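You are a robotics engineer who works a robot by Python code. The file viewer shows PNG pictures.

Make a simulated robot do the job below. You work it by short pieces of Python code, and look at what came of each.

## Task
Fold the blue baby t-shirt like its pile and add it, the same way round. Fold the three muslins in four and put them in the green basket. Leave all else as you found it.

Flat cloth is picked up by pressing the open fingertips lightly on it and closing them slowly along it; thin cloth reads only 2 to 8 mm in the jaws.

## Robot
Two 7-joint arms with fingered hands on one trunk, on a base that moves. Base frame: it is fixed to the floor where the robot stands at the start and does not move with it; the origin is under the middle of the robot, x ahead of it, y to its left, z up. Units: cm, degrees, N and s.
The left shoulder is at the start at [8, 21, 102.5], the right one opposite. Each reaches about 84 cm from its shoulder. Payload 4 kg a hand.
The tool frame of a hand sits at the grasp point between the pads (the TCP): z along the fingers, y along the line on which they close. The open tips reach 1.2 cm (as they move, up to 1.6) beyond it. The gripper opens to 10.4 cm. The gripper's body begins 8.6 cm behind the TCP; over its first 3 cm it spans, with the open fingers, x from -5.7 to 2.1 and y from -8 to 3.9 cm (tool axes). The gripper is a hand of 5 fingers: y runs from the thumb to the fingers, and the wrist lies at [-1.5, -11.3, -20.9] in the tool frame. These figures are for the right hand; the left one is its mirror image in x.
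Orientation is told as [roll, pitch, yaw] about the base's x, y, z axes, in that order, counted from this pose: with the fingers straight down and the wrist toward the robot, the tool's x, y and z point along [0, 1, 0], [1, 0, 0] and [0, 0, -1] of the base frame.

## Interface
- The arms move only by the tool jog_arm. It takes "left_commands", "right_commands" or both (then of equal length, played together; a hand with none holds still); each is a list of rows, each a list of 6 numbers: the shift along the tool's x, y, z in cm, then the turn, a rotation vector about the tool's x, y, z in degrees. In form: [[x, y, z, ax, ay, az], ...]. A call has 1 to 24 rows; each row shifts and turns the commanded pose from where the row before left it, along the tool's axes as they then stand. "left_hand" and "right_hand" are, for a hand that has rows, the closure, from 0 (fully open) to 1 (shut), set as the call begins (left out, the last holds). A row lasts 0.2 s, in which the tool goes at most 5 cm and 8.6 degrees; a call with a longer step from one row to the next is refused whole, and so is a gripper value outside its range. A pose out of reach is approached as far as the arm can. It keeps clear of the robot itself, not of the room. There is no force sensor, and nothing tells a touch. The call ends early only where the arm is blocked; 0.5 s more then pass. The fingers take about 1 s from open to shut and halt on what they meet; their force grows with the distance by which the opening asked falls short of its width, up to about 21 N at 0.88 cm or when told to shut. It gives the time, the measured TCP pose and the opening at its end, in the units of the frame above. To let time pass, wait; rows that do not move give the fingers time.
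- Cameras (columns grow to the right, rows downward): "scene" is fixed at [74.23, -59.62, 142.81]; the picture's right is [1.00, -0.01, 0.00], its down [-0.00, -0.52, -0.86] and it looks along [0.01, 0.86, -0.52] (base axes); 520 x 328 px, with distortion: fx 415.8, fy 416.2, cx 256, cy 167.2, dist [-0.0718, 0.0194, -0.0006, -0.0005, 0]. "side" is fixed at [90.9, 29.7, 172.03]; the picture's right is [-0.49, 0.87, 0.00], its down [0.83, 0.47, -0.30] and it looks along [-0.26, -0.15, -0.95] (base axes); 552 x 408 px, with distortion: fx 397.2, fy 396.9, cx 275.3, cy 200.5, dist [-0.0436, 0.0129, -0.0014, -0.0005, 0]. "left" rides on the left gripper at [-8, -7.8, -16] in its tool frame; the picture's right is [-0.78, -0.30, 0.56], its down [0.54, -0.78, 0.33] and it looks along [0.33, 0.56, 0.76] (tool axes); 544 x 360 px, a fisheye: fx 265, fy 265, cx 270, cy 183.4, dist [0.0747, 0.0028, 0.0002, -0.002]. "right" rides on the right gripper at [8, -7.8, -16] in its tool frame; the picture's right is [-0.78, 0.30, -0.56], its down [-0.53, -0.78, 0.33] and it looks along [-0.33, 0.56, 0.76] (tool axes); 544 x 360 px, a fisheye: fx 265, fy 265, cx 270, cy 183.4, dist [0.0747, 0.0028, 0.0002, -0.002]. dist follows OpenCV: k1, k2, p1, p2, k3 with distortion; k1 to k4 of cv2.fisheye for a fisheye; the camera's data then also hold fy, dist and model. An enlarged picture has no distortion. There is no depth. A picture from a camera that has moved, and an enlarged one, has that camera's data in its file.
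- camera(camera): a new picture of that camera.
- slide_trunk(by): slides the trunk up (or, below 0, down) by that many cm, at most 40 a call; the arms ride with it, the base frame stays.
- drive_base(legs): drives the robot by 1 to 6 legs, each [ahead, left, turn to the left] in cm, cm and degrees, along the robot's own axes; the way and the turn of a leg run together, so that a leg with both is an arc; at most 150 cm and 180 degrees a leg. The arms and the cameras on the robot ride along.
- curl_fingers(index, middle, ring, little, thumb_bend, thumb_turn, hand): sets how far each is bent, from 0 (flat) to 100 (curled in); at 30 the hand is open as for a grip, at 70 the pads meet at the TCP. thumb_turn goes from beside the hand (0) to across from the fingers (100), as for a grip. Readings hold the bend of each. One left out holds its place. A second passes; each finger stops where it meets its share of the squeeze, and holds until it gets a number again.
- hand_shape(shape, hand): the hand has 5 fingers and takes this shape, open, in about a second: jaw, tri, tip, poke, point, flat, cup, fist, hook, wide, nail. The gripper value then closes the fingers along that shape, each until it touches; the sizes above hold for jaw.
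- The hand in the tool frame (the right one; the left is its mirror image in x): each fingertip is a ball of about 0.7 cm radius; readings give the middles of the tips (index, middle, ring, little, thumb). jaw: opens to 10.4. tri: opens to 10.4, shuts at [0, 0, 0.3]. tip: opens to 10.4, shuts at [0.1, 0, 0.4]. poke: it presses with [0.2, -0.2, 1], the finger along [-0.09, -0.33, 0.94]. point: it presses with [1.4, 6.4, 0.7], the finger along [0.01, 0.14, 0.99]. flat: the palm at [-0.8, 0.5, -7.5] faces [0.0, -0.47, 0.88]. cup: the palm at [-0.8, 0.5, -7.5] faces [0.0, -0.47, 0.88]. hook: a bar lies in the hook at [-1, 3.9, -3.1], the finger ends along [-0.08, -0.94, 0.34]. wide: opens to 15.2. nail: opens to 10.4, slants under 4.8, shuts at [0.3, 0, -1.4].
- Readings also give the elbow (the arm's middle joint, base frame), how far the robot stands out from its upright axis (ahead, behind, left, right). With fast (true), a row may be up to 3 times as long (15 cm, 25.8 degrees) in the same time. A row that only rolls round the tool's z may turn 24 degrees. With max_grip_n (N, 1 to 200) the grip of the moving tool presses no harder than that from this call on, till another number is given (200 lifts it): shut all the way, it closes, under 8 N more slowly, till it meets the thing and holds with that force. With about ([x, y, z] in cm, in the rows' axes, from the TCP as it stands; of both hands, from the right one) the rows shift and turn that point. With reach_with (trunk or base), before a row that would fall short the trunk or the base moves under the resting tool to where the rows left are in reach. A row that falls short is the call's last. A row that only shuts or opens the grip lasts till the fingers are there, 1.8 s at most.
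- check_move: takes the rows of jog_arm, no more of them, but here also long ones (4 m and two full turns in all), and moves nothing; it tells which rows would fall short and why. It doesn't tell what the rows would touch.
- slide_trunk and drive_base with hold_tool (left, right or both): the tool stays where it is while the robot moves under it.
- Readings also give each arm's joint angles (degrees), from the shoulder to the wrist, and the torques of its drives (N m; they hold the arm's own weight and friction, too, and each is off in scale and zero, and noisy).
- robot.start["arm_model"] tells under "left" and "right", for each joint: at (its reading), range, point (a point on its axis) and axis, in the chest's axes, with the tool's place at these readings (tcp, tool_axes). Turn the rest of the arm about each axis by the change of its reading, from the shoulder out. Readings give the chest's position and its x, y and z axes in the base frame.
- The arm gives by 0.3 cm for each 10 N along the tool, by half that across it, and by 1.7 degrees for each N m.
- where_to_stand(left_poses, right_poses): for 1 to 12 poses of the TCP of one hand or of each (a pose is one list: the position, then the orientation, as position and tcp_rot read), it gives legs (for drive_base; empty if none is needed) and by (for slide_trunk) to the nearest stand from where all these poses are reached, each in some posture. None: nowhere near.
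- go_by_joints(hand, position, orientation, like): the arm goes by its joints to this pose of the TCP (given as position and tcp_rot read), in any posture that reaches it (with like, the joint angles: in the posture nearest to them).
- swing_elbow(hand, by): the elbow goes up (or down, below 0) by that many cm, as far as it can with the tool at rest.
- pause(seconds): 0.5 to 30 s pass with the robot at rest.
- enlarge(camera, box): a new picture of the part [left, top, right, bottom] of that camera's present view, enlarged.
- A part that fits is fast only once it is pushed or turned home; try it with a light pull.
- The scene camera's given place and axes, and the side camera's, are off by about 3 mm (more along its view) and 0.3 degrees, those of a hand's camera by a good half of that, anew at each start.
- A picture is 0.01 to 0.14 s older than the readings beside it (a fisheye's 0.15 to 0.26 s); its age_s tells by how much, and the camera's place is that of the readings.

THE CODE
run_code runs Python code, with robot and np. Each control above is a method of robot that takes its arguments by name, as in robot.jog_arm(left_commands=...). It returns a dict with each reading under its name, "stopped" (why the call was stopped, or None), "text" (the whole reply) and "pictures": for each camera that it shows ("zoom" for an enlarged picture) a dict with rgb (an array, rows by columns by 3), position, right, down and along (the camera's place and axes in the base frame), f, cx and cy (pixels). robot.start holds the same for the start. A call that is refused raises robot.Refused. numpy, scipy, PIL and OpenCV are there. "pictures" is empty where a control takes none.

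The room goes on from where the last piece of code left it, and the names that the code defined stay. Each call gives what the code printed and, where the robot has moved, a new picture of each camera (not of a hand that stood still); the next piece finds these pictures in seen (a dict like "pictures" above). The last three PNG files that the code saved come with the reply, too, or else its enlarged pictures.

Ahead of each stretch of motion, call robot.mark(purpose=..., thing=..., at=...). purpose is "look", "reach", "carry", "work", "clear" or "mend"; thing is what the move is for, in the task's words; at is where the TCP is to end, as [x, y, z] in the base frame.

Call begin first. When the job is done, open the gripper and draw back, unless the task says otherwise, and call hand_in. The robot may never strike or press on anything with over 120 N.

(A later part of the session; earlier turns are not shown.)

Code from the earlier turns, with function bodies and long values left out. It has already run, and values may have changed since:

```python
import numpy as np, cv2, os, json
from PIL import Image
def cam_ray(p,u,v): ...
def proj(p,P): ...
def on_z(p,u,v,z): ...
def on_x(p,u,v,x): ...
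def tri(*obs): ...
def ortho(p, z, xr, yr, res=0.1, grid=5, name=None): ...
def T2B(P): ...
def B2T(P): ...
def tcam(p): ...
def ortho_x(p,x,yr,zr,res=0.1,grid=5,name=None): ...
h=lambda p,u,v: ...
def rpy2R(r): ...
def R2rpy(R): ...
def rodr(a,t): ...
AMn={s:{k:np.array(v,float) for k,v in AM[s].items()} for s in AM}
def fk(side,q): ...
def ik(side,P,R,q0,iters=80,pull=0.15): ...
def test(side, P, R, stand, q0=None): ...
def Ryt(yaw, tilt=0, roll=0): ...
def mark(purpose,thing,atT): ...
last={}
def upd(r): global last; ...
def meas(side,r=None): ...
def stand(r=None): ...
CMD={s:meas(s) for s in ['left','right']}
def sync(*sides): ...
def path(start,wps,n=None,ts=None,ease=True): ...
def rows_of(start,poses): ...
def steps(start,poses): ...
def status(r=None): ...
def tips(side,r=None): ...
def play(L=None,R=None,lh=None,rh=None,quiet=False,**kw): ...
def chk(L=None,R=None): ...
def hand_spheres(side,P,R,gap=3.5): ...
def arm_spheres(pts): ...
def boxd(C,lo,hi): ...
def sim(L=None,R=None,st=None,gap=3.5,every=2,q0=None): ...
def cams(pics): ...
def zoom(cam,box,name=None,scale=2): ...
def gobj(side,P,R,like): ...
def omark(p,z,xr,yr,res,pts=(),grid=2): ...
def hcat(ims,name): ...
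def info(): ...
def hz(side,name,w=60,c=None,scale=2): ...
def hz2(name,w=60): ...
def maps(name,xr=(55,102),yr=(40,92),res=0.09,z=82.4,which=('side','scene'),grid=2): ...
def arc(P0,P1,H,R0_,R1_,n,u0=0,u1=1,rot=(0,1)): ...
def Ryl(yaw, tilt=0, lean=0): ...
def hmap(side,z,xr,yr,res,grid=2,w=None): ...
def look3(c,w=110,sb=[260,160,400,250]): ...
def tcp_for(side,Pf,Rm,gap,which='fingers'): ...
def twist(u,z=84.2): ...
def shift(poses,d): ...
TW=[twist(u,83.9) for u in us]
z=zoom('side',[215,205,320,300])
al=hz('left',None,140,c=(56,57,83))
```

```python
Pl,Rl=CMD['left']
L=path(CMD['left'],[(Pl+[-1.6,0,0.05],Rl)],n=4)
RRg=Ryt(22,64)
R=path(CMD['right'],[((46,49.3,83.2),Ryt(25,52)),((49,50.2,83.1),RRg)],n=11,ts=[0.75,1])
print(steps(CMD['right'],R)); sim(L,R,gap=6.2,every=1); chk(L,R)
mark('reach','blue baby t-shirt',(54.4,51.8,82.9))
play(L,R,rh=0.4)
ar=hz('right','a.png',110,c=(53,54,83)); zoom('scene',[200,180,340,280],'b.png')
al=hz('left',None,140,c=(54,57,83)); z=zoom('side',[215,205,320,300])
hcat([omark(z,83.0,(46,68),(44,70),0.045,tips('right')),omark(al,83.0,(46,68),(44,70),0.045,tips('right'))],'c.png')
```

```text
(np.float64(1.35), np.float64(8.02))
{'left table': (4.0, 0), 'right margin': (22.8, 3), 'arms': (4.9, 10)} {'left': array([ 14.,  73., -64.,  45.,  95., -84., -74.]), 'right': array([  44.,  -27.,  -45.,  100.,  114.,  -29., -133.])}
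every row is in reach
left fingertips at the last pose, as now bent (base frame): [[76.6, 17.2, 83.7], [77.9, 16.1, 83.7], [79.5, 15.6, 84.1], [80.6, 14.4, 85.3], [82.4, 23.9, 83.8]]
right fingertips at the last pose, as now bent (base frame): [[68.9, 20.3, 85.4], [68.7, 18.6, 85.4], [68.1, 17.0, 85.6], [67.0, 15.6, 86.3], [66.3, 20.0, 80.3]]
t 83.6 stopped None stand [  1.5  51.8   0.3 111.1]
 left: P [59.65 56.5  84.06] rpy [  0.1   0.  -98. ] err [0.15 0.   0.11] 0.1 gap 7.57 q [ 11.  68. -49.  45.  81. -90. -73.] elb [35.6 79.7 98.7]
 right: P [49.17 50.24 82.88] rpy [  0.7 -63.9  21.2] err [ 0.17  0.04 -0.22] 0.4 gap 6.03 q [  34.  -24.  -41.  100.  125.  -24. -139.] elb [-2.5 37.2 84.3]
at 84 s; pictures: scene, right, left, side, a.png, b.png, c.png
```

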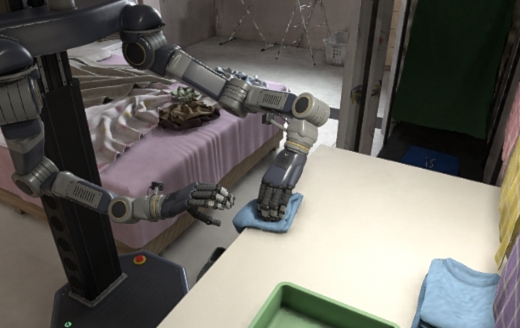

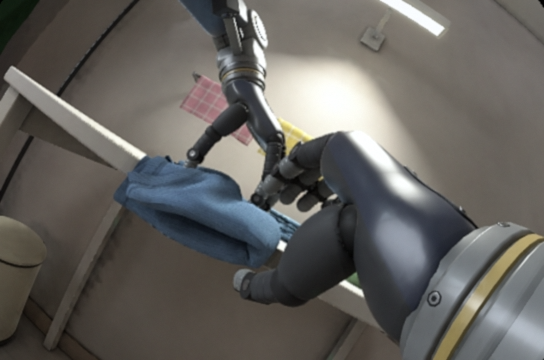

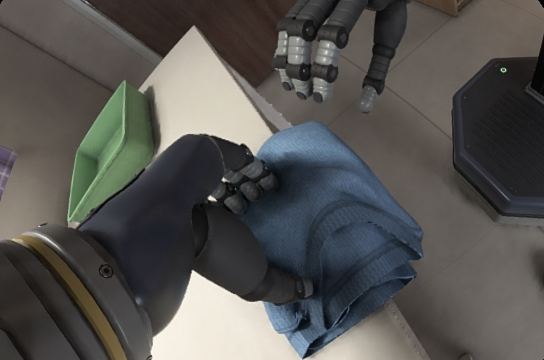

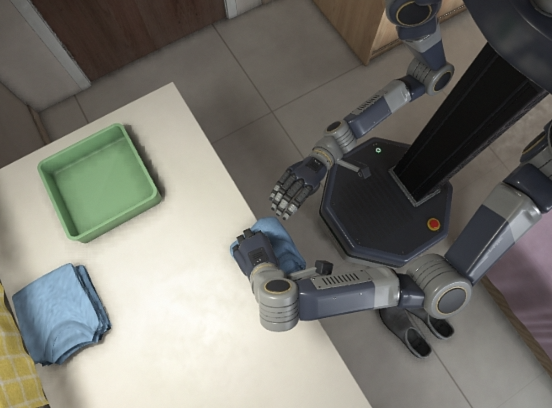

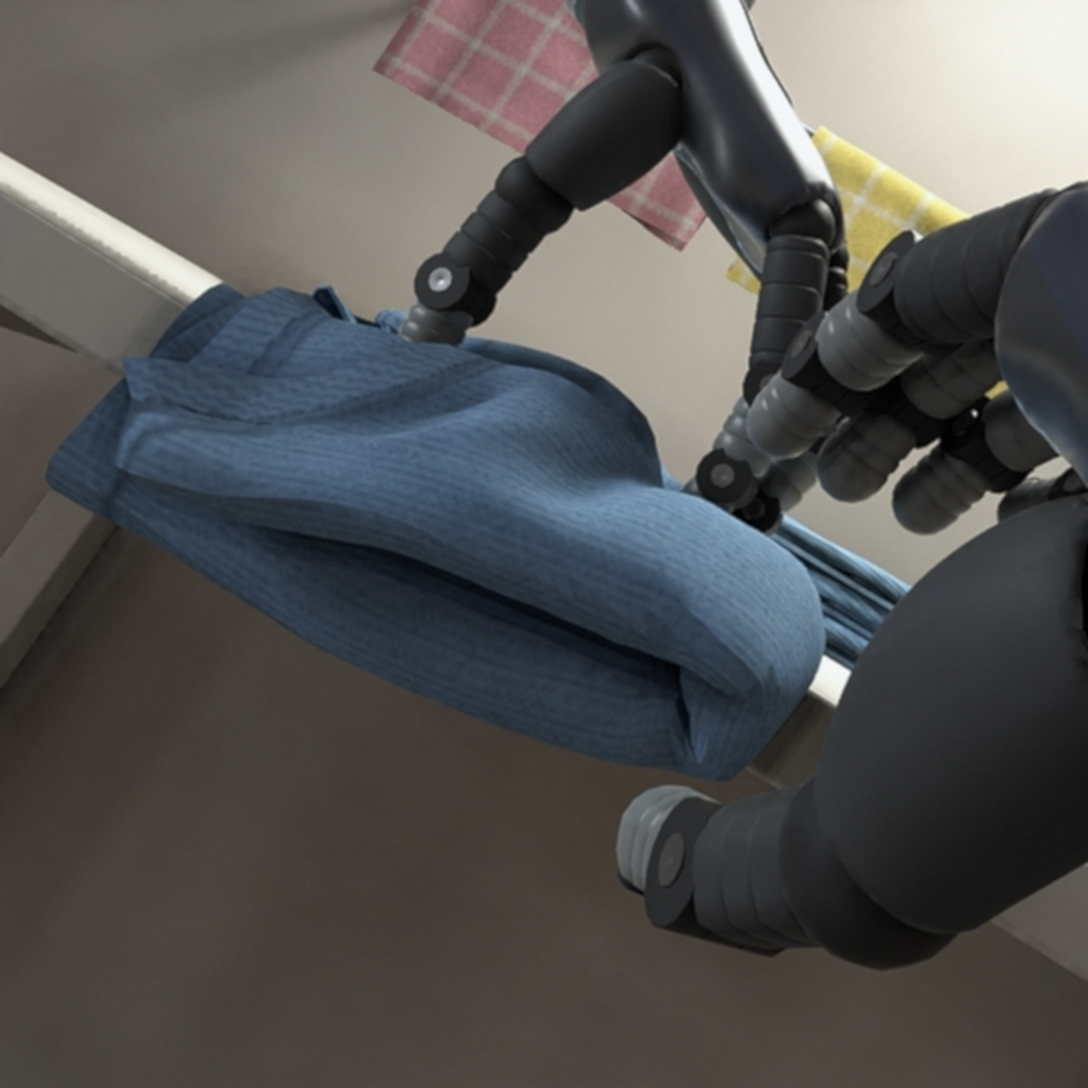

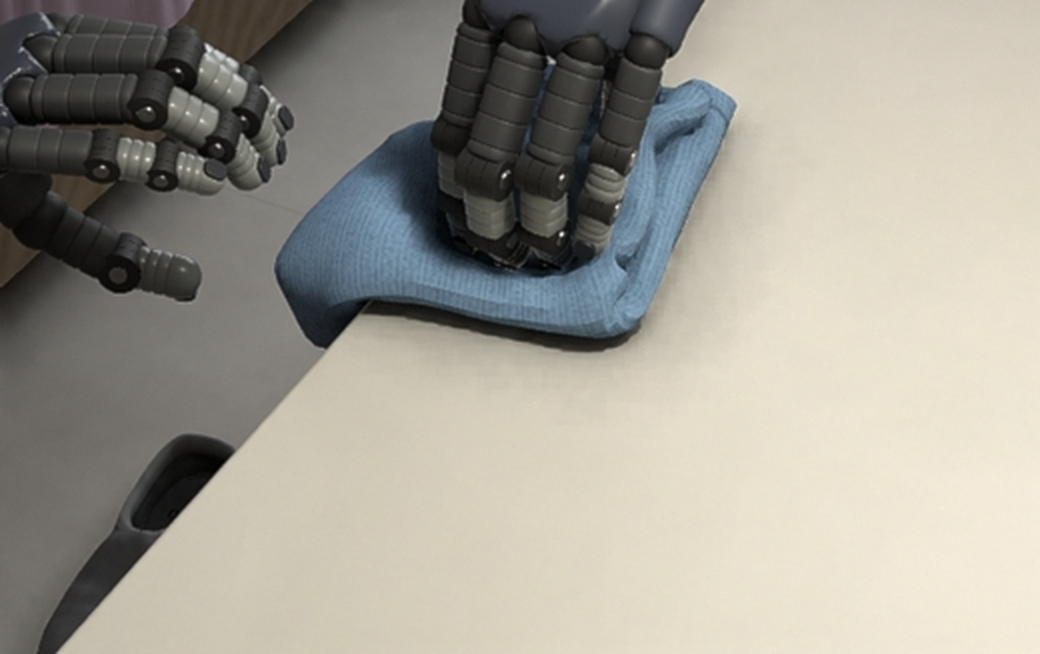

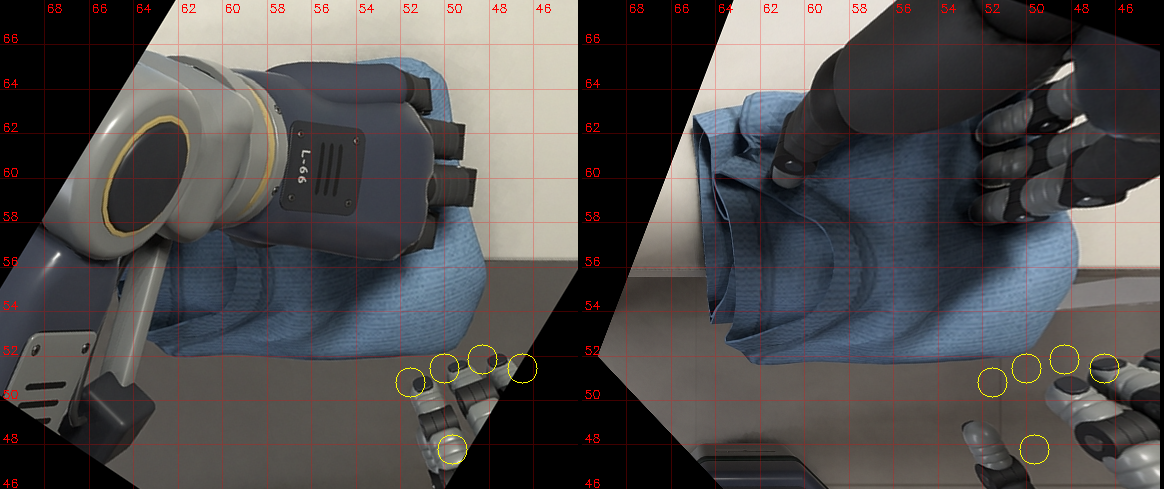

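```python
sc=zoom('scene',[200,180,340,280])
print('bottom fold corner',tri(h(ar,728,778),h(sc,323,346)))
print('top fold corner',tri(h(ar,735,695),h(sc,281,280)))
Image.fromarray(al['rgb']).resize((1088,1088),Image.LANCZOS).save('a.png')
for nm,(u,v) in dict(hem=(48,478),bot_mid=(370,678),bot_q=(560,743),sh=(117,468),top_mid=(450,575)).items():
    print(nm,[on_x(ar,u/2,v/2,x) for x in (52,53,54)])
```

```text
bottom fold corner (array([54.5, 48.5, 79.6]), [0.32, 0.32])
top fold corner (array([52.2, 49.4, 81.2]), [0.38, 0.38])
hem [array([52. , 63.1, 78.4]), array([53. , 63.6, 78.2]), array([54. , 64.2, 78. ])]
bot_mid [array([52. , 55.8, 78.3]), array([53. , 56. , 78.1]), array([54. , 56.2, 77.9])]
bot_q [array([52. , 52.1, 79.1]), array([53. , 52.1, 78.9]), array([54. , 52.2, 78.7])]
sh [array([52. , 62.1, 79.2]), array([53. , 62.6, 79. ]), array([54. , 63.1, 78.8])]
top_mid [array([52. , 55.6, 80.7]), array([53. , 55.8, 80.6]), array([54. , 56. , 80.5])]
at 84 s; pictures: a.png
```

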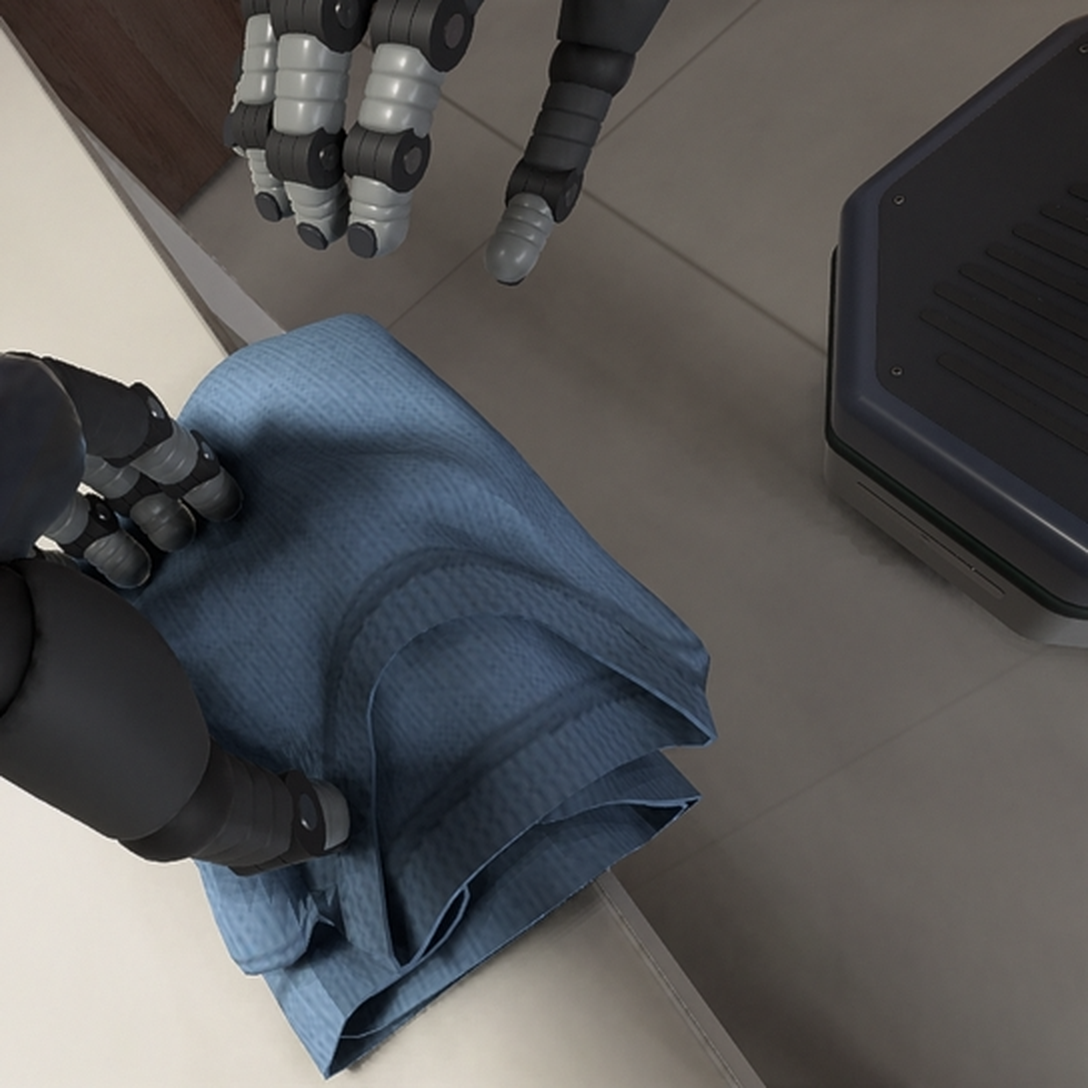

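```python
print('hem',tri(h(ar,48,478),h(al,700,798)),'shoulder',tri(h(ar,117,468),h(al,708,660)))
RRg=Ryt(10,82)
w1=tcp_for('right',(51.5,51.2,76.9),RRg,8.1,'thumb'); w2=tcp_for('right',(54.9,51.8,77.0),RRg,8.1,'thumb')
sync('right')
R=path(CMD['right'],[(w1,RRg),(w2,RRg)],n=8,ts=[0.6,1])
print(w2,steps(CMD['right'],R)); sim(None,R,gap=8.1,every=1); chk(None,R)
play(None,R,rh=0.22); info()
ar=hz('right','a.png',110,c=(54,54,81)); zoom('scene',[200,180,340,280],'b.png');
```

```text
hem (array([53.6, 64. , 78. ]), [0.04, 0.04]) shoulder (array([51.5, 61.9, 79.3]), [0.02, 0.02])
[55.3 51.9 81.8] (np.float64(1.15), np.float64(5.7))
{'left table': (4.1, 7), 'right margin': (9.0, 7), 'right table': (3.5, 7), 'arms': (-0.3, 7)} {'left': array([ 14.,  72., -62.,  44.,  93., -85., -74.]), 'right': array([  94.,  -43.,  -60.,   68.,  114.,  -68., -163.])}
every row is in reach
right fingertips at the last pose, as now bent (base frame): [[74.4, 18.6, 85.7], [73.9, 17.0, 85.7], [73.0, 15.6, 85.8], [71.4, 14.5, 86.2], [73.1, 18.4, 78.0]]
STOPPED: stopped in row 4 (right hand): the arm was blocked (arm near the robot's body); the commanded pose is now the measured one
t 85.2 stopped stopped in row 4 (right hand): the arm was blocked (arm near the robot's body); the commanded pose is now the measured one stand [  1.5  51.9   0.3 111.1]
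 left: P [59.63 56.48 84.07] rpy [  0.1   0.  -98. ] err [ 0.13 -0.02  0.12] 0.1 gap 7.57 q [ 11.  68. -49.  45.  81. -90. -73.] elb [35.6 79.7 98.7]
 right: P [49.57 50.43 82.64] rpy [ -1.3 -69.7  19.4] err [-5.7  -1.43  0.87] 14.7 gap 7.78 q [  39.  -23.  -46.   93.  145.  -32. -162.] elb [-2.  37.8 84.1]
Traceback (most recent call last):
  File "code55", line 8, in <module>
    play(None,R,rh=0.22); info()
    ~~~~^^^^^^^^^^^^^^^^
  File "code13", line 53, in play
    print('STOPPED:',r['stopped']); status(); raise RuntimeError('stopped')
                                              ^^^^^^^^^^^^^^^^^^^^^^^^^^^^^
RuntimeError: stopped
at 85 s; pictures: scene, right, side
```

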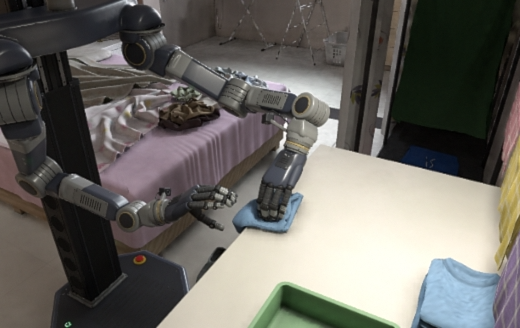

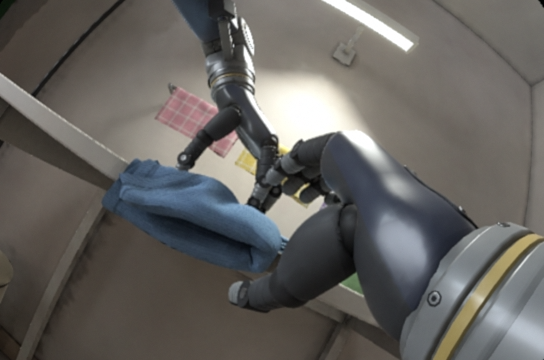

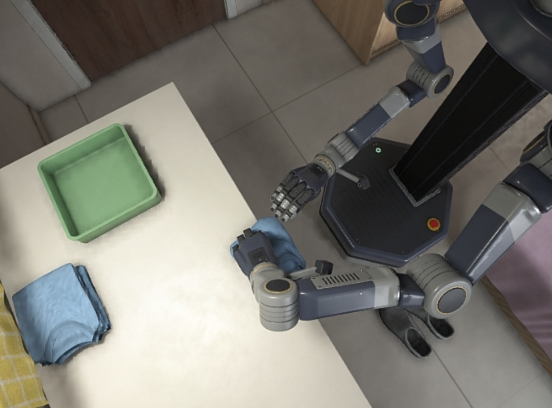

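```python
sync('right')
def family(side,P,Rm,st,n=60,seed=0):
    rng=np.random.default_rng(seed); m=AMn[side]; out=[]
    Rz=rodr([0,0,1],np.radians(st[2])); o=np.array([st[0],st[1],st[3]])
    for i in range(n):
        q0=rng.uniform(m['range'][:,0],m['range'][:,1])*0.8
        q,ep,er,mg,pts=ik(side,Rz.T@(np.array(P)-o),Rz.T@Rm,q0,iters=50,pull=0)
        if ep<0.05 and er<0.1: out.append((q,mg,(pts@Rz.T+o)[3]))
    return sorted(out,key=lambda t:t[2][1])
for q,mg,e in family('right',w1,RRg,stand(),120):
    if mg>8: print(q.round(0),round(mg),e.round(0))
```

```text
[  35.   32. -118.   73.  -98.  -81.  129.] 29 [22. 20. 86.]
[  30.   36. -121.   74.   89.   87.  -51.] 26 [25. 20. 88.]
[  30.   37. -121.   73.  -90.  -87.  129.] 26 [25. 20. 88.]
[  37.   29. -116.   73. -101.  -79.  130.] 31 [21. 20. 85.]
[  29.   37. -122.   73.  -89.  -88.  129.] 25 [25. 20. 88.]
[  42.   25. -113.   73. -108.  -74.  131.] 34 [18. 21. 84.]
[  19.   47. -130.   73.  -74.  -99.  131.] 16 [30. 22. 91.]
[  13.   52. -135.   73.  -63. -106.  133.] 9 [33. 24. 94.]
[  79.    5. -122.   73. -142.  -57.  144.] 22 [ 8. 27. 81.]
[  91.    4. -131.   73. -145.  -56.  146.] 16 [ 8. 27. 81.]
[-81.  -4.  42.  73.  33.  55. -34.] 26 [ 8. 28. 81.]
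[-66.  -3.  29.  73.  31.  55. -32.] 41 [ 7. 28. 81.]
[-63.  -3.  26.  73.  31.  55. -32.] 44 [ 7. 28. 81.]
[ -60.   -3.   22.   73. -149.  -55.  148.] 15 [ 7. 28. 81.]
[-55.  -3.  18.  73.  30.  55. -32.] 52 [ 7. 28. 81.]
[-54.  -3.  17.  73.  30.  55. -32.] 53 [ 7. 28. 81.]
[-43.  -3.   7.  73.  29.  54. -31.] 61 [ 7. 29. 81.]
[ -40.   -3.    4.   73. -151.  -54.  149.] 13 [ 7. 29. 81.]
[-39.  -3.   3.  73.  29.  54. -31.] 61 [ 7. 29. 81.]
[-39.  -3.   3.  73.  29.  54. -31.] 61 [ 7. 29. 81.]
[ -39.   -3.    3.   73. -151.  -54.  149.] 13 [ 7. 29. 81.]
[-33.  -3.  -3.  73.  28.  54. -31.] 61 [ 7. 29. 81.]
[ -28.   -3.   -7.   73. -152.  -54.  150.] 12 [ 7. 29. 81.]
[ -26.   -3.   -9.   73. -153.  -54.  150.] 11 [ 7. 29. 81.]
[-20.  -3. -15.  73.  27.  54. -30.] 61 [ 6. 29. 81.]
[-18.  -3. -16.  73.  27.  54. -30.] 61 [ 6. 29. 81.]
[ -16.   -3.  -18.   73. -154.  -54.  150.] 10 [ 6. 29. 81.]
[-14.  -3. -20.  73.  26.  54. -30.] 61 [ 6. 29. 81.]
[ -8.  -3. -26.  73.  26.  53. -29.] 62 [ 6. 29. 81.]
[ -7.  -3. -27.  73.  26.  53. -29.] 62 [ 6. 29. 81.]
[ -4.  -3. -30.  73.  25.  53. -29.] 62 [ 6. 30. 81.]
[ -3.  -3. -31.  73.  25.  53. -29.] 62 [ 6. 30. 81.]
[  -2.   -3.  -31.   73. -155.  -53.  151.] 9 [ 6. 30. 81.]
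[  0.  -3. -33.  73.  25.  53. -29.] 62 [ 6. 30. 81.]
[  1.  -3. -34.  73.  24.  53. -29.] 62 [ 6. 30. 81.]
[  6.  -3. -39.  73.  24.  53. -28.] 62 [ 6. 30. 81.]
[ 10.  -4. -42.  73.  23.  53. -28.] 62 [ 6. 30. 81.]
[ 13.  -4. -45.  73.  23.  53. -28.] 62 [ 6. 30. 81.]
[ 15.  -4. -46.  73.  22.  53. -27.] 62 [ 6. 30. 81.]
[ 15.  -4. -46.  73.  22.  53. -27.] 62 [ 6. 30. 81.]
[ 18.  -4. -49.  73.  22.  53. -27.] 62 [ 6. 30. 81.]
[ 22.  -5. -53.  73.  21.  53. -26.] 61 [ 5. 31. 81.]
[ 23.  -5. -54.  73.  20.  52. -26.] 61 [ 5. 31. 81.]
[ 24.  -5. -54.  73.  20.  52. -26.] 61 [ 5. 31. 81.]
[ 31.  -6. -60.  73.  17.  52. -25.] 60 [ 5. 31. 81.]
[ 39.  -8. -65.  73.  13.  52. -22.] 58 [ 5. 32. 81.]
[ 42.  -8. -67.  73.  11.  51. -21.] 58 [ 4. 33. 82.]
[ 46. -10. -68.  73.   8.  51. -19.] 56 [ 4. 34. 82.]
[ 52. -13. -70.  73.   1.  51. -15.] 53 [ 3. 35. 82.]
[ 62. -21. -68.  73. -17.  52.  -4.] 45 [ 2. 40. 83.]
[ 64. -23. -68.  73. -21.  53.  -2.] 43 [ 2. 41. 84.]
[ 68. -27. -66.  73. -30.  54.   3.] 39 [ 2. 43. 85.]
[ 70. -28. -65.  73. -33.  55.   5.] 37 [ 3. 44. 85.]
[ 70. -29. -64.  73. -34.  56.   5.] 37 [ 3. 44. 85.]
[ 72. -30. -64.  73. -37.  56.   7.] 35 [ 3. 45. 86.]
[ 72. -30. -63.  73. -38.  57.   7.] 35 [ 3. 45. 86.]
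[ 74. -32. -62.  73. -41.  58.   9.] 33 [ 3. 46. 86.]
[ 74. -32. -62.  73. -42.  58.   9.] 33 [ 3. 47. 86.]
[ 75. -33. -61.  73. -43.  59.  10.] 32 [ 3. 47. 86.]
[ 78. -36. -59.  73. -49.  61.  13.] 29 [ 4. 48. 87.]
[ 78. -37. -59.  73. -50.  62.  13.] 29 [ 4. 49. 88.]
[-98.  41. 124.  73. -58.  66.  16.] 9 [ 5. 51. 89.]
[-97.  41. 125.  73. -60.  66.  17.] 10 [ 5. 51. 89.]
[  84.  -42.  -54.   73.  119.  -67. -163.] 9 [ 6. 52. 90.]
[-95.  43. 126.  73. -63.  68.  18.] 12 [ 6. 52. 90.]
[ 85. -43. -53.  73. -63.  69.  18.] 22 [ 6. 52. 90.]
[ -95.   43.  127.   73.  117.  -69. -162.] 10 [ 6. 52. 90.]
[ -89.   48.  131.   73.  107.  -74. -159.] 13 [ 8. 54. 92.]
[-86.  51. 134.  73. -78.  78.  21.] 13 [10. 55. 93.]
[ -86.   51.  134.   73.  102.  -78. -158.] 13 [10. 55. 93.]
[ -84.   52.  135.   73.  100.  -80. -158.] 12 [10. 55. 94.]
[ 97. -53. -44.  73. -81.  81.  22.] 10 [11. 56. 94.]
[ -83.   53.  137.   73.   98.  -81. -158.] 10 [11. 56. 94.]
[ -81.   54.  138.   73.   96.  -83. -158.] 9 [12. 56. 95.]
[-80.  55. 139.  73. -86.  84.  22.] 8 [12. 56. 95.]
at 85 s; pictures: none, as the robot has not moved
```

```python
def jsim(side,qt,gap=8,n=13,show=True):
    st=stand(); Rz=rodr([0,0,1],np.radians(st[2])); o=np.array([st[0],st[1],st[3]]); qc=np.array(last[side+'_joint angles']); out=[]
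    for u in np.linspace(0,1,n):
        p,r_,pts,_=fk(side,qc+(qt-qc)*u); P=Rz@p+o; Rm=Rz@r_; C,rr=hand_spheres(side,P,Rm,gap); out.append((P,Rm))
        if show: print(round(u,2),P,R2rpy(Rm).round(0),'max a',round((C[:,0]+rr).max(),1),'elb',(Rz@pts[3]+o).round(0))
    return out
for P,Rm,q0 in [((46.5,49,81.5),Ryt(14,76),[25,-3,-54,80,20,45,-26]),((46,47,82),Ryt(20,70),[25,3,-60,85,25,35,-30]),((46,47,82),Ryt(20,70),[45,20,-100,85,-90,-50,110])]:
    q,ep,er,mg,pts=test('right',P,Rm,stand(),np.array(q0,float)); print(q.round(0),ep,er); jsim('right',q,n=9)
```

```text
[ 18. -22. -33.  88.  -8.  43.  -5.] 3.158969840160839e-14 9.082834832894173e-14
0.0 [49.5 50.6 82.7] [ -2. -70.  20.] max a 52.9 elb [-2. 38. 84.]
0.12 [48.4 52.6 76.8] [  2. -57.  22.] max a 52.9 elb [-2. 37. 84.]
0.25 [47.4 52.  71.7] [  3. -45.  20.] max a 52.5 elb [-2. 37. 84.]
0.38 [47.  49.4 68.4] [  1. -38.  15.] max a 52.3 elb [-3. 36. 84.]
0.5 [47.3 46.2 67.5] [ -2. -37.   9.] max a 52.3 elb [-3. 36. 84.]
0.62 [48.1 43.6 69.1] [ -5. -43.   4.] max a 52.8 elb [-3. 35. 84.]
0.75 [48.8 42.8 72.7] [ -5. -53.   2.] max a 52.9 elb [-3. 35. 84.]
0.88 [48.5 44.6 77.3] [ -2. -65.   5.] max a 51.9 elb [-3. 34. 84.]
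1.0 [46.5 49.  81.5] [ -0. -76.  14.] max a 49.4 elb [-3. 34. 84.]
[ 11. -25. -20.  98. -26.  34.  17.] 2.2765799233284228e-14 1.6773075431236272e-14
0.0 [49.5 50.6 82.7] [ -2. -70.  20.] max a 52.9 elb [-2. 38. 84.]
0.12 [48.2 52.3 77.4] [  2. -58.  22.] max a 52.7 elb [-2. 37. 84.]
0.25 [47.1 51.2 72.8] [  4. -46.  19.] max a 52.3 elb [-3. 37. 84.]
0.38 [46.8 48.2 69.9] [  3. -39.  14.] max a 52.1 elb [-3. 36. 84.]
0.5 [47.1 44.5 69.4] [  0. -39.   8.] max a 52.2 elb [-4. 36. 84.]
0.62 [47.9 41.7 71.4] [ -1. -44.   4.] max a 52.5 elb [-4. 35. 84.]
0.75 [48.4 40.9 75.1] [ -1. -53.   3.] max a 52.5 elb [-4. 34. 84.]
0.88 [48.  42.8 79.2] [  0. -63.   7.] max a 51.6 elb [-4. 33. 84.]
1.0 [46. 47. 82.] [  0. -70.  20.] max a 49.5 elb [-5. 33. 85.]
[  64.   44. -143.   98.  -95.  -69.  129.] 2.2539441496237913e-14 7.38409790356452e-14
0.0 [49.5 50.6 82.7] [ -2. -70.  20.] max a 52.9 elb [-2. 38. 84.]
0.12 [46.1 61.2 85.8] [ -5. -71.  50.] max a 50.1 elb [ 2. 35. 82.]
0.25 [40.6 67.  81.9] [ -0. -55.  66.] max a 45.9 elb [ 5. 32. 81.]
0.38 [37.3 66.2 74.1] [  6. -31.  67.] max a 43.6 elb [ 8. 29. 81.]
0.5 [38.1 60.  67.2] [ 3. -9. 57.] max a 45.1 elb [11. 25. 82.]
0.62 [42.4 51.8 64.8] [-11.  -3.  38.] max a 49.2 elb [14. 22. 83.]
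0.75 [47.7 45.5 68. ] [-21. -19.  23.] max a 53.4 elb [16. 18. 85.]
0.88 [50.1 43.9 75. ] [-19. -46.  19.] max a 54.5 elb [17. 14. 87.]
1.0 [46. 47. 82.] [  0. -70.  20.] max a 49.5 elb [18. 11. 91.]
at 85 s; pictures: none, as the robot has not moved
```

```python
mark('mend','blue baby t-shirt',(46.5,47,83))
R=path(CMD['right'],[((46.5,47,83),Ryt(26,46))],n=5)
sim(None,R,gap=8,every=1)
play(None,R)
Wp=np.array([48.5,50.3,81.6])
q,ep,er,mg,pts=test('right',Wp,RRg,stand(),np.array([20,-3,-50,76,22,50,-27.])); 
fam=[f for f in family('right',Wp,RRg,stand(),60) if f[1]>40 and f[0][5]>0]
for f in fam[:12]: print(f[0].round(0),f[2].round(0))
```

```text
{'left table': (4.1, 4), 'arms': (4.4, 0)} {'left': array([ 13.,  71., -58.,  44.,  90., -86., -74.]), 'right': array([ 27., -23., -30., 117.,  52., -29., -63.])}
t 87.4 stopped None stand [  1.5  51.9   0.3 111. ]
 left: P [59.53 56.44 84.06] rpy [  0.1   0.  -98. ] err [ 0.03 -0.06  0.11] 0.1 gap 7.57 q [ 11.  68. -49.  45.  81. -90. -73.] elb [35.6 79.7 98.7]
 right: P [46.48 47.01 82.85] rpy [ -0.2 -46.2  25.8] err [-0.02  0.01 -0.15] 0.4 gap 7.79 q [ 14. -21. -22. 116.  49. -24. -57.] elb [-3.3 32.8 84.1]
[-67.  -9.  22.  78.  38.  59. -38.] [ 6. 25. 82.]
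[-61.  -9.  17.  78.  37.  58. -37.] [ 6. 25. 82.]
[-54.  -9.  12.  78.  35.  58. -36.] [ 5. 26. 82.]
[-34.  -9.  -3.  78.  30.  56. -33.] [ 4. 27. 82.]
[-25.  -9. -11.  78.  27.  56. -31.] [ 4. 28. 82.]
[-16.  -9. -18.  78.  24.  55. -29.] [ 3. 28. 82.]
[ -1. -10. -30.  78.  19.  54. -26.] [ 2. 30. 82.]
[ -1. -10. -30.  78.  19.  54. -26.] [ 2. 30. 82.]
[ 21. -14. -44.  78.   8.  53. -19.] [ 1. 33. 82.]
[ 22. -14. -45.  78.   7.  52. -19.] [ 1. 33. 82.]
[ 47. -23. -53.  78. -17.  54.  -4.] [-1. 39. 84.]
at 87 s; pictures: scene, right, side
```

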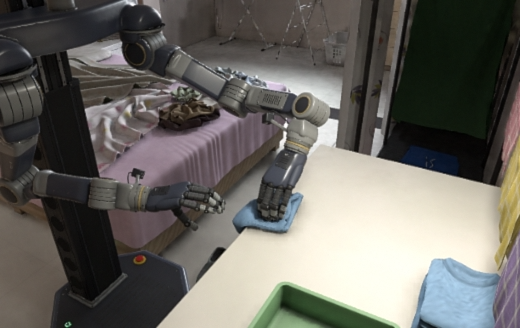

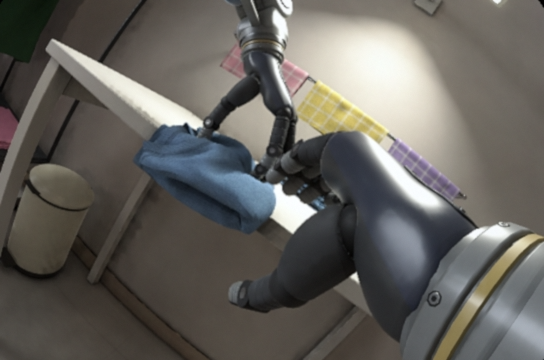

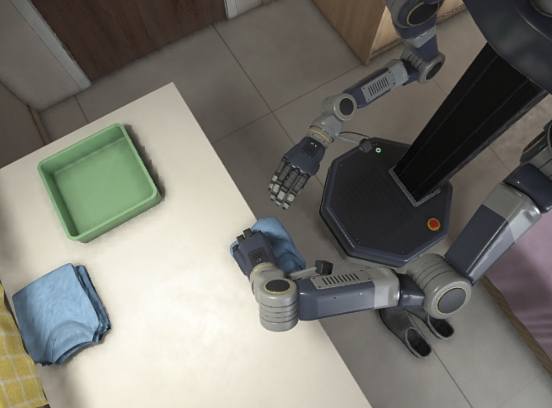

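```python
Wp=np.array([47.5,50,81.6])
qt=ik('right',*(lambda st:(rodr([0,0,1],np.radians(st[2])).T@(Wp-np.array([st[0],st[1],st[3]])),rodr([0,0,1],np.radians(st[2])).T@RRg))(stand()),np.array([15,-13,-40,78,11,53,-21.]),pull=0)[0]
print(qt.round(0)); pp=jsim('right',qt,n=9)
mx=max((hand_spheres('right',P,Rm,8)[0][:,0]+hand_spheres('right',P,Rm,8)[1]).max() for P,Rm in pp); print(mx)
if mx<52.6: gobj('right',Wp,RRg,qt)
```

```text
[ 14. -15. -38.  80.   9.  53. -20.]
0.0 [46.4 47.2 83. ] [ -0. -46.  26.] max a 51.5 elb [-3. 33. 84.]
0.12 [48.1 46.2 81.3] [  0. -47.  20.] max a 53.1 elb [-3. 33. 84.]
0.25 [49.4 45.4 80.2] [ -0. -49.  15.] max a 54.1 elb [-2. 33. 83.]
0.38 [50.3 45.  79.5] [ -1. -53.  11.] max a 54.6 elb [-2. 33. 83.]
0.5 [50.8 45.  79.3] [ -1. -57.   8.] max a 54.7 elb [-1. 32. 83.]
0.62 [50.8 45.5 79.5] [ -2. -62.   7.] max a 54.4 elb [-1. 32. 83.]
0.75 [50.3 46.6 80. ] [ -2. -68.   7.] max a 53.5 elb [-1. 32. 83.]
0.88 [49.2 48.1 80.8] [ -1. -75.   8.] max a 51.9 elb [-0. 32. 83.]
1.0 [47.5 50.  81.6] [ -0. -82.  10.] max a 49.7 elb [ 0. 32. 82.]
54.732713954011906
at 87 s; pictures: none, as the robot has not moved
```

```python
def ikT(side,P,Rm,q0,pull=0):
    st=stand(); Rz=rodr([0,0,1],np.radians(st[2])); return ik(side,Rz.T@(np.array(P)-np.array([st[0],st[1],st[3]])),Rz.T@Rm,np.array(q0,float),pull=pull)[0]
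Wp=np.array([45,47.5,81.6]); qt=ikT('right',Wp,RRg,[10,-16,-33,82,9,53,-20])
pp=jsim('right',qt,n=9,show=False); mx=max((hand_spheres('right',P,Rm,8)[0][:,0]+hand_spheres('right',P,Rm,8)[1]).max() for P,Rm in pp); print(qt.round(0),mx)
assert mx<53.8
gobj('right',Wp,RRg,qt)
mark('reach','blue baby t-shirt',w2)
R=path(CMD['right'],[(w1,RRg),(w2+[-0.2,0,0],RRg)],n=7,ts=[0.6,1])
play(None,R); info()
ar=hz('right','a.png',110,c=(54,54,81)); zoom('scene',[200,180,340,280],'b.png');
```

```text
[  7. -21. -27.  84.   4.  54. -15.] 53.75552201573197
Traceback (most recent call last):
  File "code60", line 7, in <module>
    gobj('right',Wp,RRg,qt)
    ~~~~^^^^^^^^^^^^^^^^^^^
  File "code15", line 3, in gobj
    r=upd(robot.go_by_joints(hand=side,position=[float(v) for v in T2B(P)],orientation=[float(v) for v in R2rpy(RT@R)],like=[float(v) for v in like]))
          ~~~~~~~~~~~~~~~~~~^^^^^^^^^^^^^^^^^^^^^^^^^^^^^^^^^^^^^^^^^^^^^^^^^^^^^^^^^^^^^^^^^^^^^^^^^^^^^^^^^^^^^^^^^^^^^^^^^^^^^^^^^^^^^^^^^^^^^^^^^
Refused: it found no way there; nothing moved
at 87 s; pictures: scene, side
```

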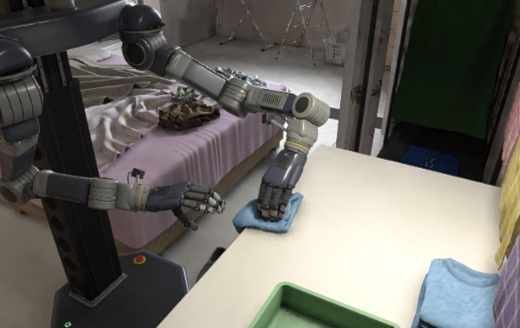

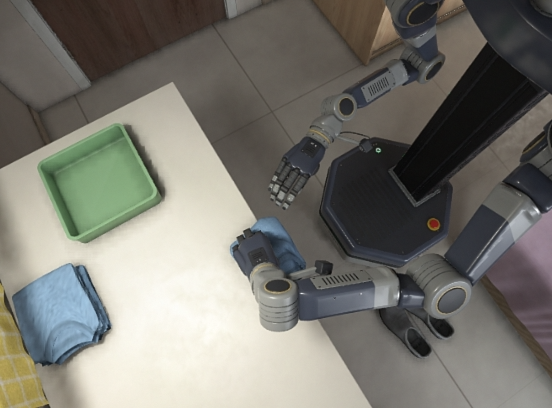

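```python
done=False
for Wp,Rm,q0 in [((45,45,82),Ryt(14,76),[-10,-16,-15,90,15,48,-24]),((43,43,82),Ryt(16,72),[-20,-18,-5,95,15,42,-24]),((41,40,83),Ryt(20,70),[-25,-20,0,100,15,40,-24]),((38,36,84),Ryt(20,68),[-25,-22,0,105,15,35,-24])]:
    qt=ikT('right',Wp,Rm,q0)
    pp=jsim('right',qt,n=9,show=False); mx=max((hand_spheres('right',P,R_,8)[0][:,0]+hand_spheres('right',P,R_,8)[1]).max() for P,R_ in pp); print(Wp,qt.round(0),round(mx,1))
    if mx>53.8: continue
    try:
        gobj('right',Wp,Rm,qt); done=True; break
    except robot.Refused as e: print('refused',e)
print(done)
```

```text
(45, 45, 82) [-14. -23.  -7.  93.   8.  43. -11.] 52.8
refused it found no way there; nothing moved
(43, 43, 82) [-25. -30.   2. 100.  11.  39. -10.] 51.8
refused it found no way there; nothing moved
(41, 40, 83) [-34. -38.  13. 106.  10.  38.  -2.] 51.5
refused it found no way there; nothing moved
(38, 36, 84) [-36. -48.  17. 111.  12.  40.   3.] 51.5
t 89.5 stopped None stand [  1.5  51.8   0.3 111.1]
 left: P [59.53 56.39 84.06] rpy [  0.1   0.  -98. ] err [ 0.03 -0.11  0.11] 0.1 gap 7.57 q [ 11.  68. -49.  45.  81. -90. -73.] elb [35.4 79.7 98.6]
 right: P [37.99 36.   84.01] rpy [ -0.1 -67.8  20.1] err [-0.01  0.    0.01] 0.2 gap 7.79 q [-35. -48.  17. 111.  11.  40.   3.] elb [-10.4  17.5  92.7]
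True
at 90 s; pictures: scene, right, side
```

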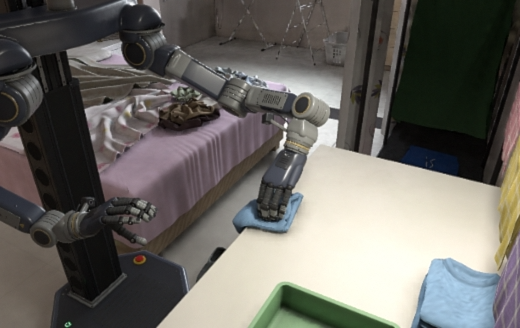

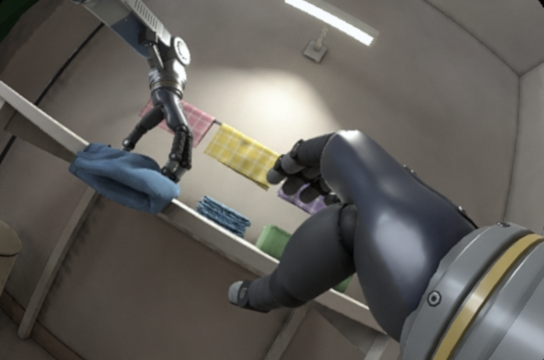

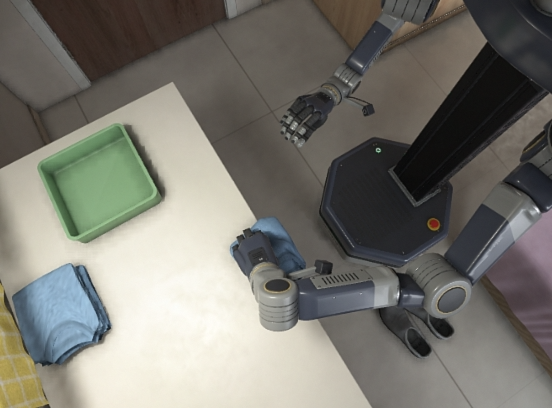

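```python
mark('reach','blue baby t-shirt',w2)
R=path(CMD['right'],[(w1+[-2,-0.8,0],RRg),(w2+[-0.2,0,0],RRg)],n=10,ts=[0.62,1])
sim(None,R,gap=8,every=1); chk(None,R)
play(None,R); info()
ar=hz('right','a.png',110,c=(54,54,81)); zoom('scene',[200,180,340,280],'b.png');
```

```text
{'left table': (4.1, 9), 'right margin': (23.6, 0), 'right table': (3.7, 9), 'arms': (-0.1, 9)} {'left': array([ 14.,  73., -64.,  44.,  95., -84., -74.]), 'right': array([-15.,   3., -19.,  68.,  28.,  53., -29.])}
every row is in reach
right fingertips at the last pose, as now bent (base frame): [[74.6, 18.7, 86.4], [74.0, 17.0, 86.4], [73.1, 15.6, 86.5], [71.3, 14.7, 86.7], [72.9, 18.6, 76.9]]
t 91.9 stopped None stand [  1.5  51.7   0.3 111. ]
 left: P [59.54 56.43 84.05] rpy [  0.1   0.  -98. ] err [ 0.04 -0.07  0.1 ] 0.1 gap 7.57 q [ 11.  68. -49.  45.  81. -90. -73.] elb [35.8 79.7 98.5]
 right: P [55.14 51.92 81.7 ] rpy [ -0.1 -81.7  10.1] err [ 0.08  0.05 -0.07] 0.3 gap 7.79 q [-17.   3. -18.  69.  28.  53. -29.] elb [ 9.1 30.  81.1]
left tips [[58.43 52.38 83.56] [59.99 52.   83.62] [61.7  52.29 84.07] [60.28 60.97 83.75]] bend [43.0, 43.0, 47.0, 47.0, 40.0, 99.0] tq [0.59, 15.07, 3.96, 3.93, 0.45, 0.38, 0.04]
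right tips [[56.11 52.7  86.26] [56.41 51.02 86.21] [56.32 49.21 86.47] [54.6  51.78 76.84]] bend [39.0, 39.0, 39.0, 40.0, 41.0, 99.0] tq [-0.94, 5.05, 0.49, 6.05, -0.36, 0.88, 0.02]
at 92 s; pictures: scene, right, side, a.png, b.png
```

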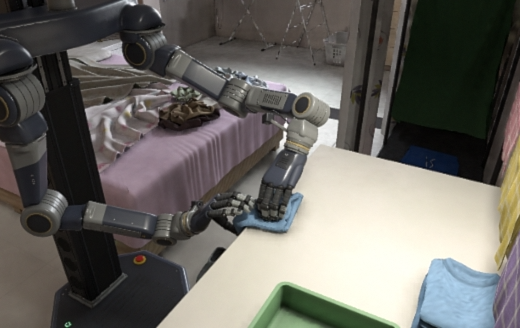

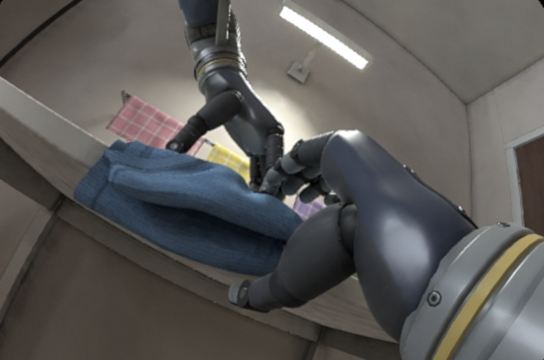

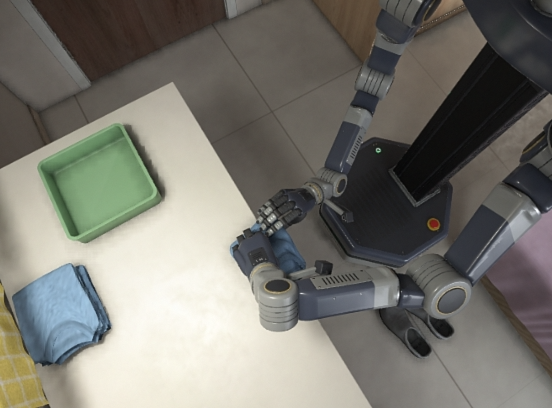

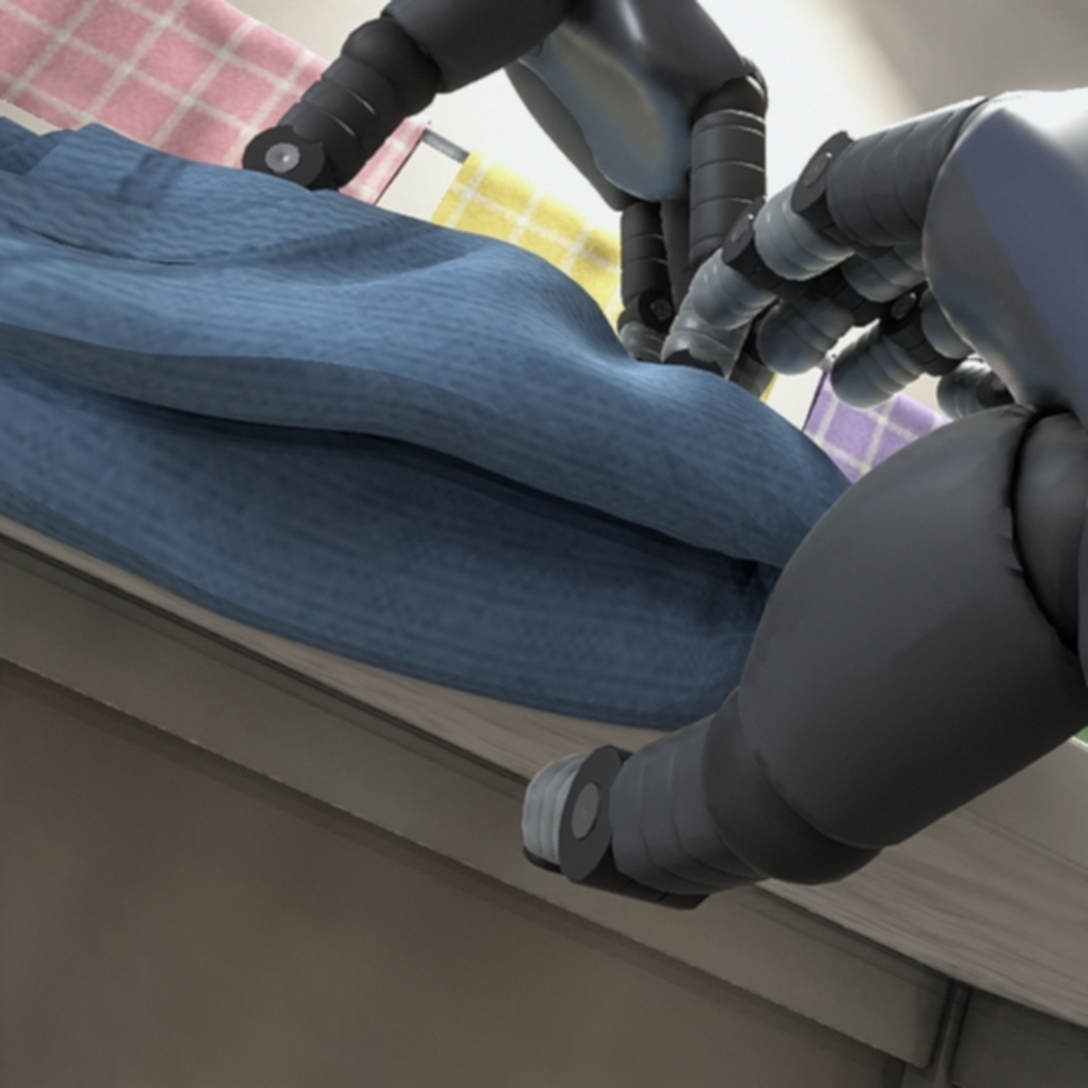

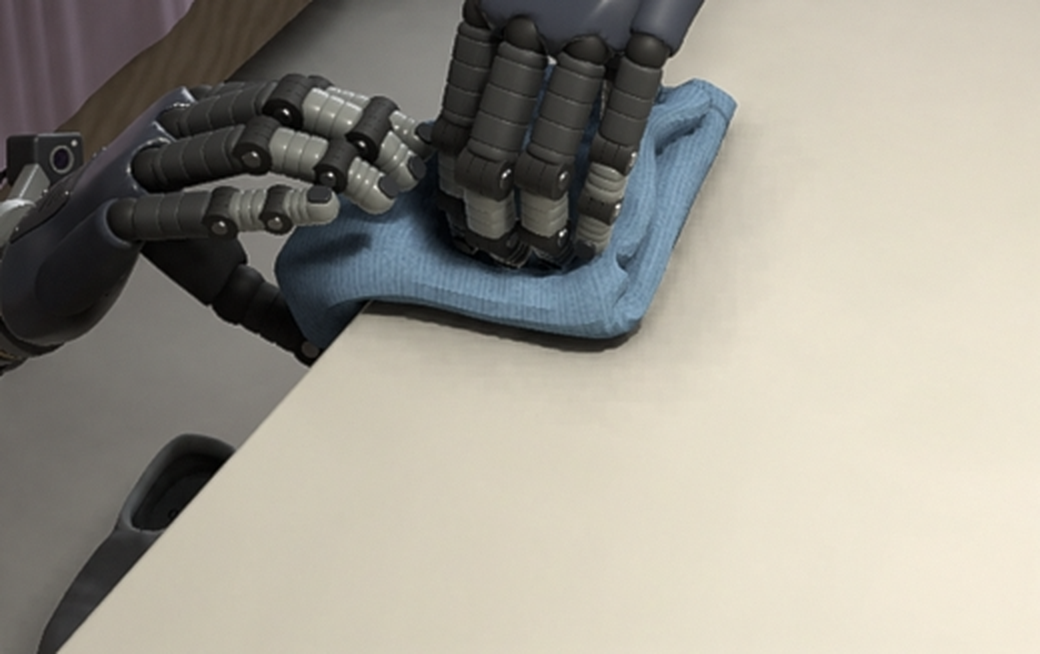

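```python
print([on_x(ar,620/2,718/2,x) for x in (53,54,55)],[on_x(ar,700/2,728/2,x) for x in (53,54,55)])
Rm=Ryt(10,88)
tt=np.array(last['right_fingertips'][4])
w3=np.array([55.1,51.8,77.6])-Rm@tt; w4=np.array([55.0,51.8,80.0])-Rm@tt
R=path(CMD['right'],[(w3,Rm),(w4,Rm)],n=5,ts=[0.45,1])
sim(None,R,gap=8,every=1); chk(None,R)
play(None,R); info()
ar=hz('right','a.png',110,c=(54,54,81)); zoom('scene',[200,180,340,280],'b.png');
```

```text
[array([53. , 52.3, 78.2]), array([54. , 52. , 78.4]), array([55. , 51.7, 78.5])] [array([53. , 51.2, 78.6]), array([54. , 50.8, 78.7]), array([55. , 50.5, 78.9])]
{'left table': (4.1, 4), 'right table': (3.1, 2), 'arms': (-0.1, 0)} {'left': array([ 13.,  71., -59.,  44.,  90., -86., -74.]), 'right': array([-16.,   4., -18.,  69.,  25.,  56., -28.])}
every row is in reach
right fingertips at the last pose, as now bent (base frame): [[74.1, 18.8, 89.6], [73.5, 17.2, 89.6], [72.6, 15.7, 89.7], [70.8, 14.9, 89.8], [73.4, 18.4, 80.0]]
t 93.4 stopped None stand [  1.5  51.7   0.3 111. ]
 left: P [59.54 56.43 84.05] rpy [  0.1   0.  -98. ] err [ 0.04 -0.07  0.1 ] 0.1 gap 7.57 q [ 11.  68. -49.  45.  81. -90. -73.] elb [35.8 79.7 98.5]
 right: P [55.06 51.91 84.76] rpy [  0.3 -87.8   9.7] err [ 0.05  0.07 -0.13] 0.2 gap 7.79 q [-16.   4. -18.  70.  25.  56. -28.] elb [ 9.7 30.3 81.1]
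left tips [[58.43 52.38 83.56] [59.99 52.   83.62] [61.7  52.29 84.07] [60.28 60.97 83.75]] bend [43.0, 43.0, 47.0, 47.0, 40.0, 99.0] tq [0.69, 15.2, 3.87, 3.91, 0.48, 0.34, 0.03]
right tips [[55.55 52.6  89.41] [55.85 50.93 89.36] [55.74 49.11 89.58] [55.03 51.86 79.87]] bend [39.0, 39.0, 39.0, 40.0, 41.0, 99.0] tq [-0.49, 5.42, 0.4, 5.66, -0.4, 1.03, 0.11]
at 94 s; pictures: scene, right, side, a.png, b.png
```

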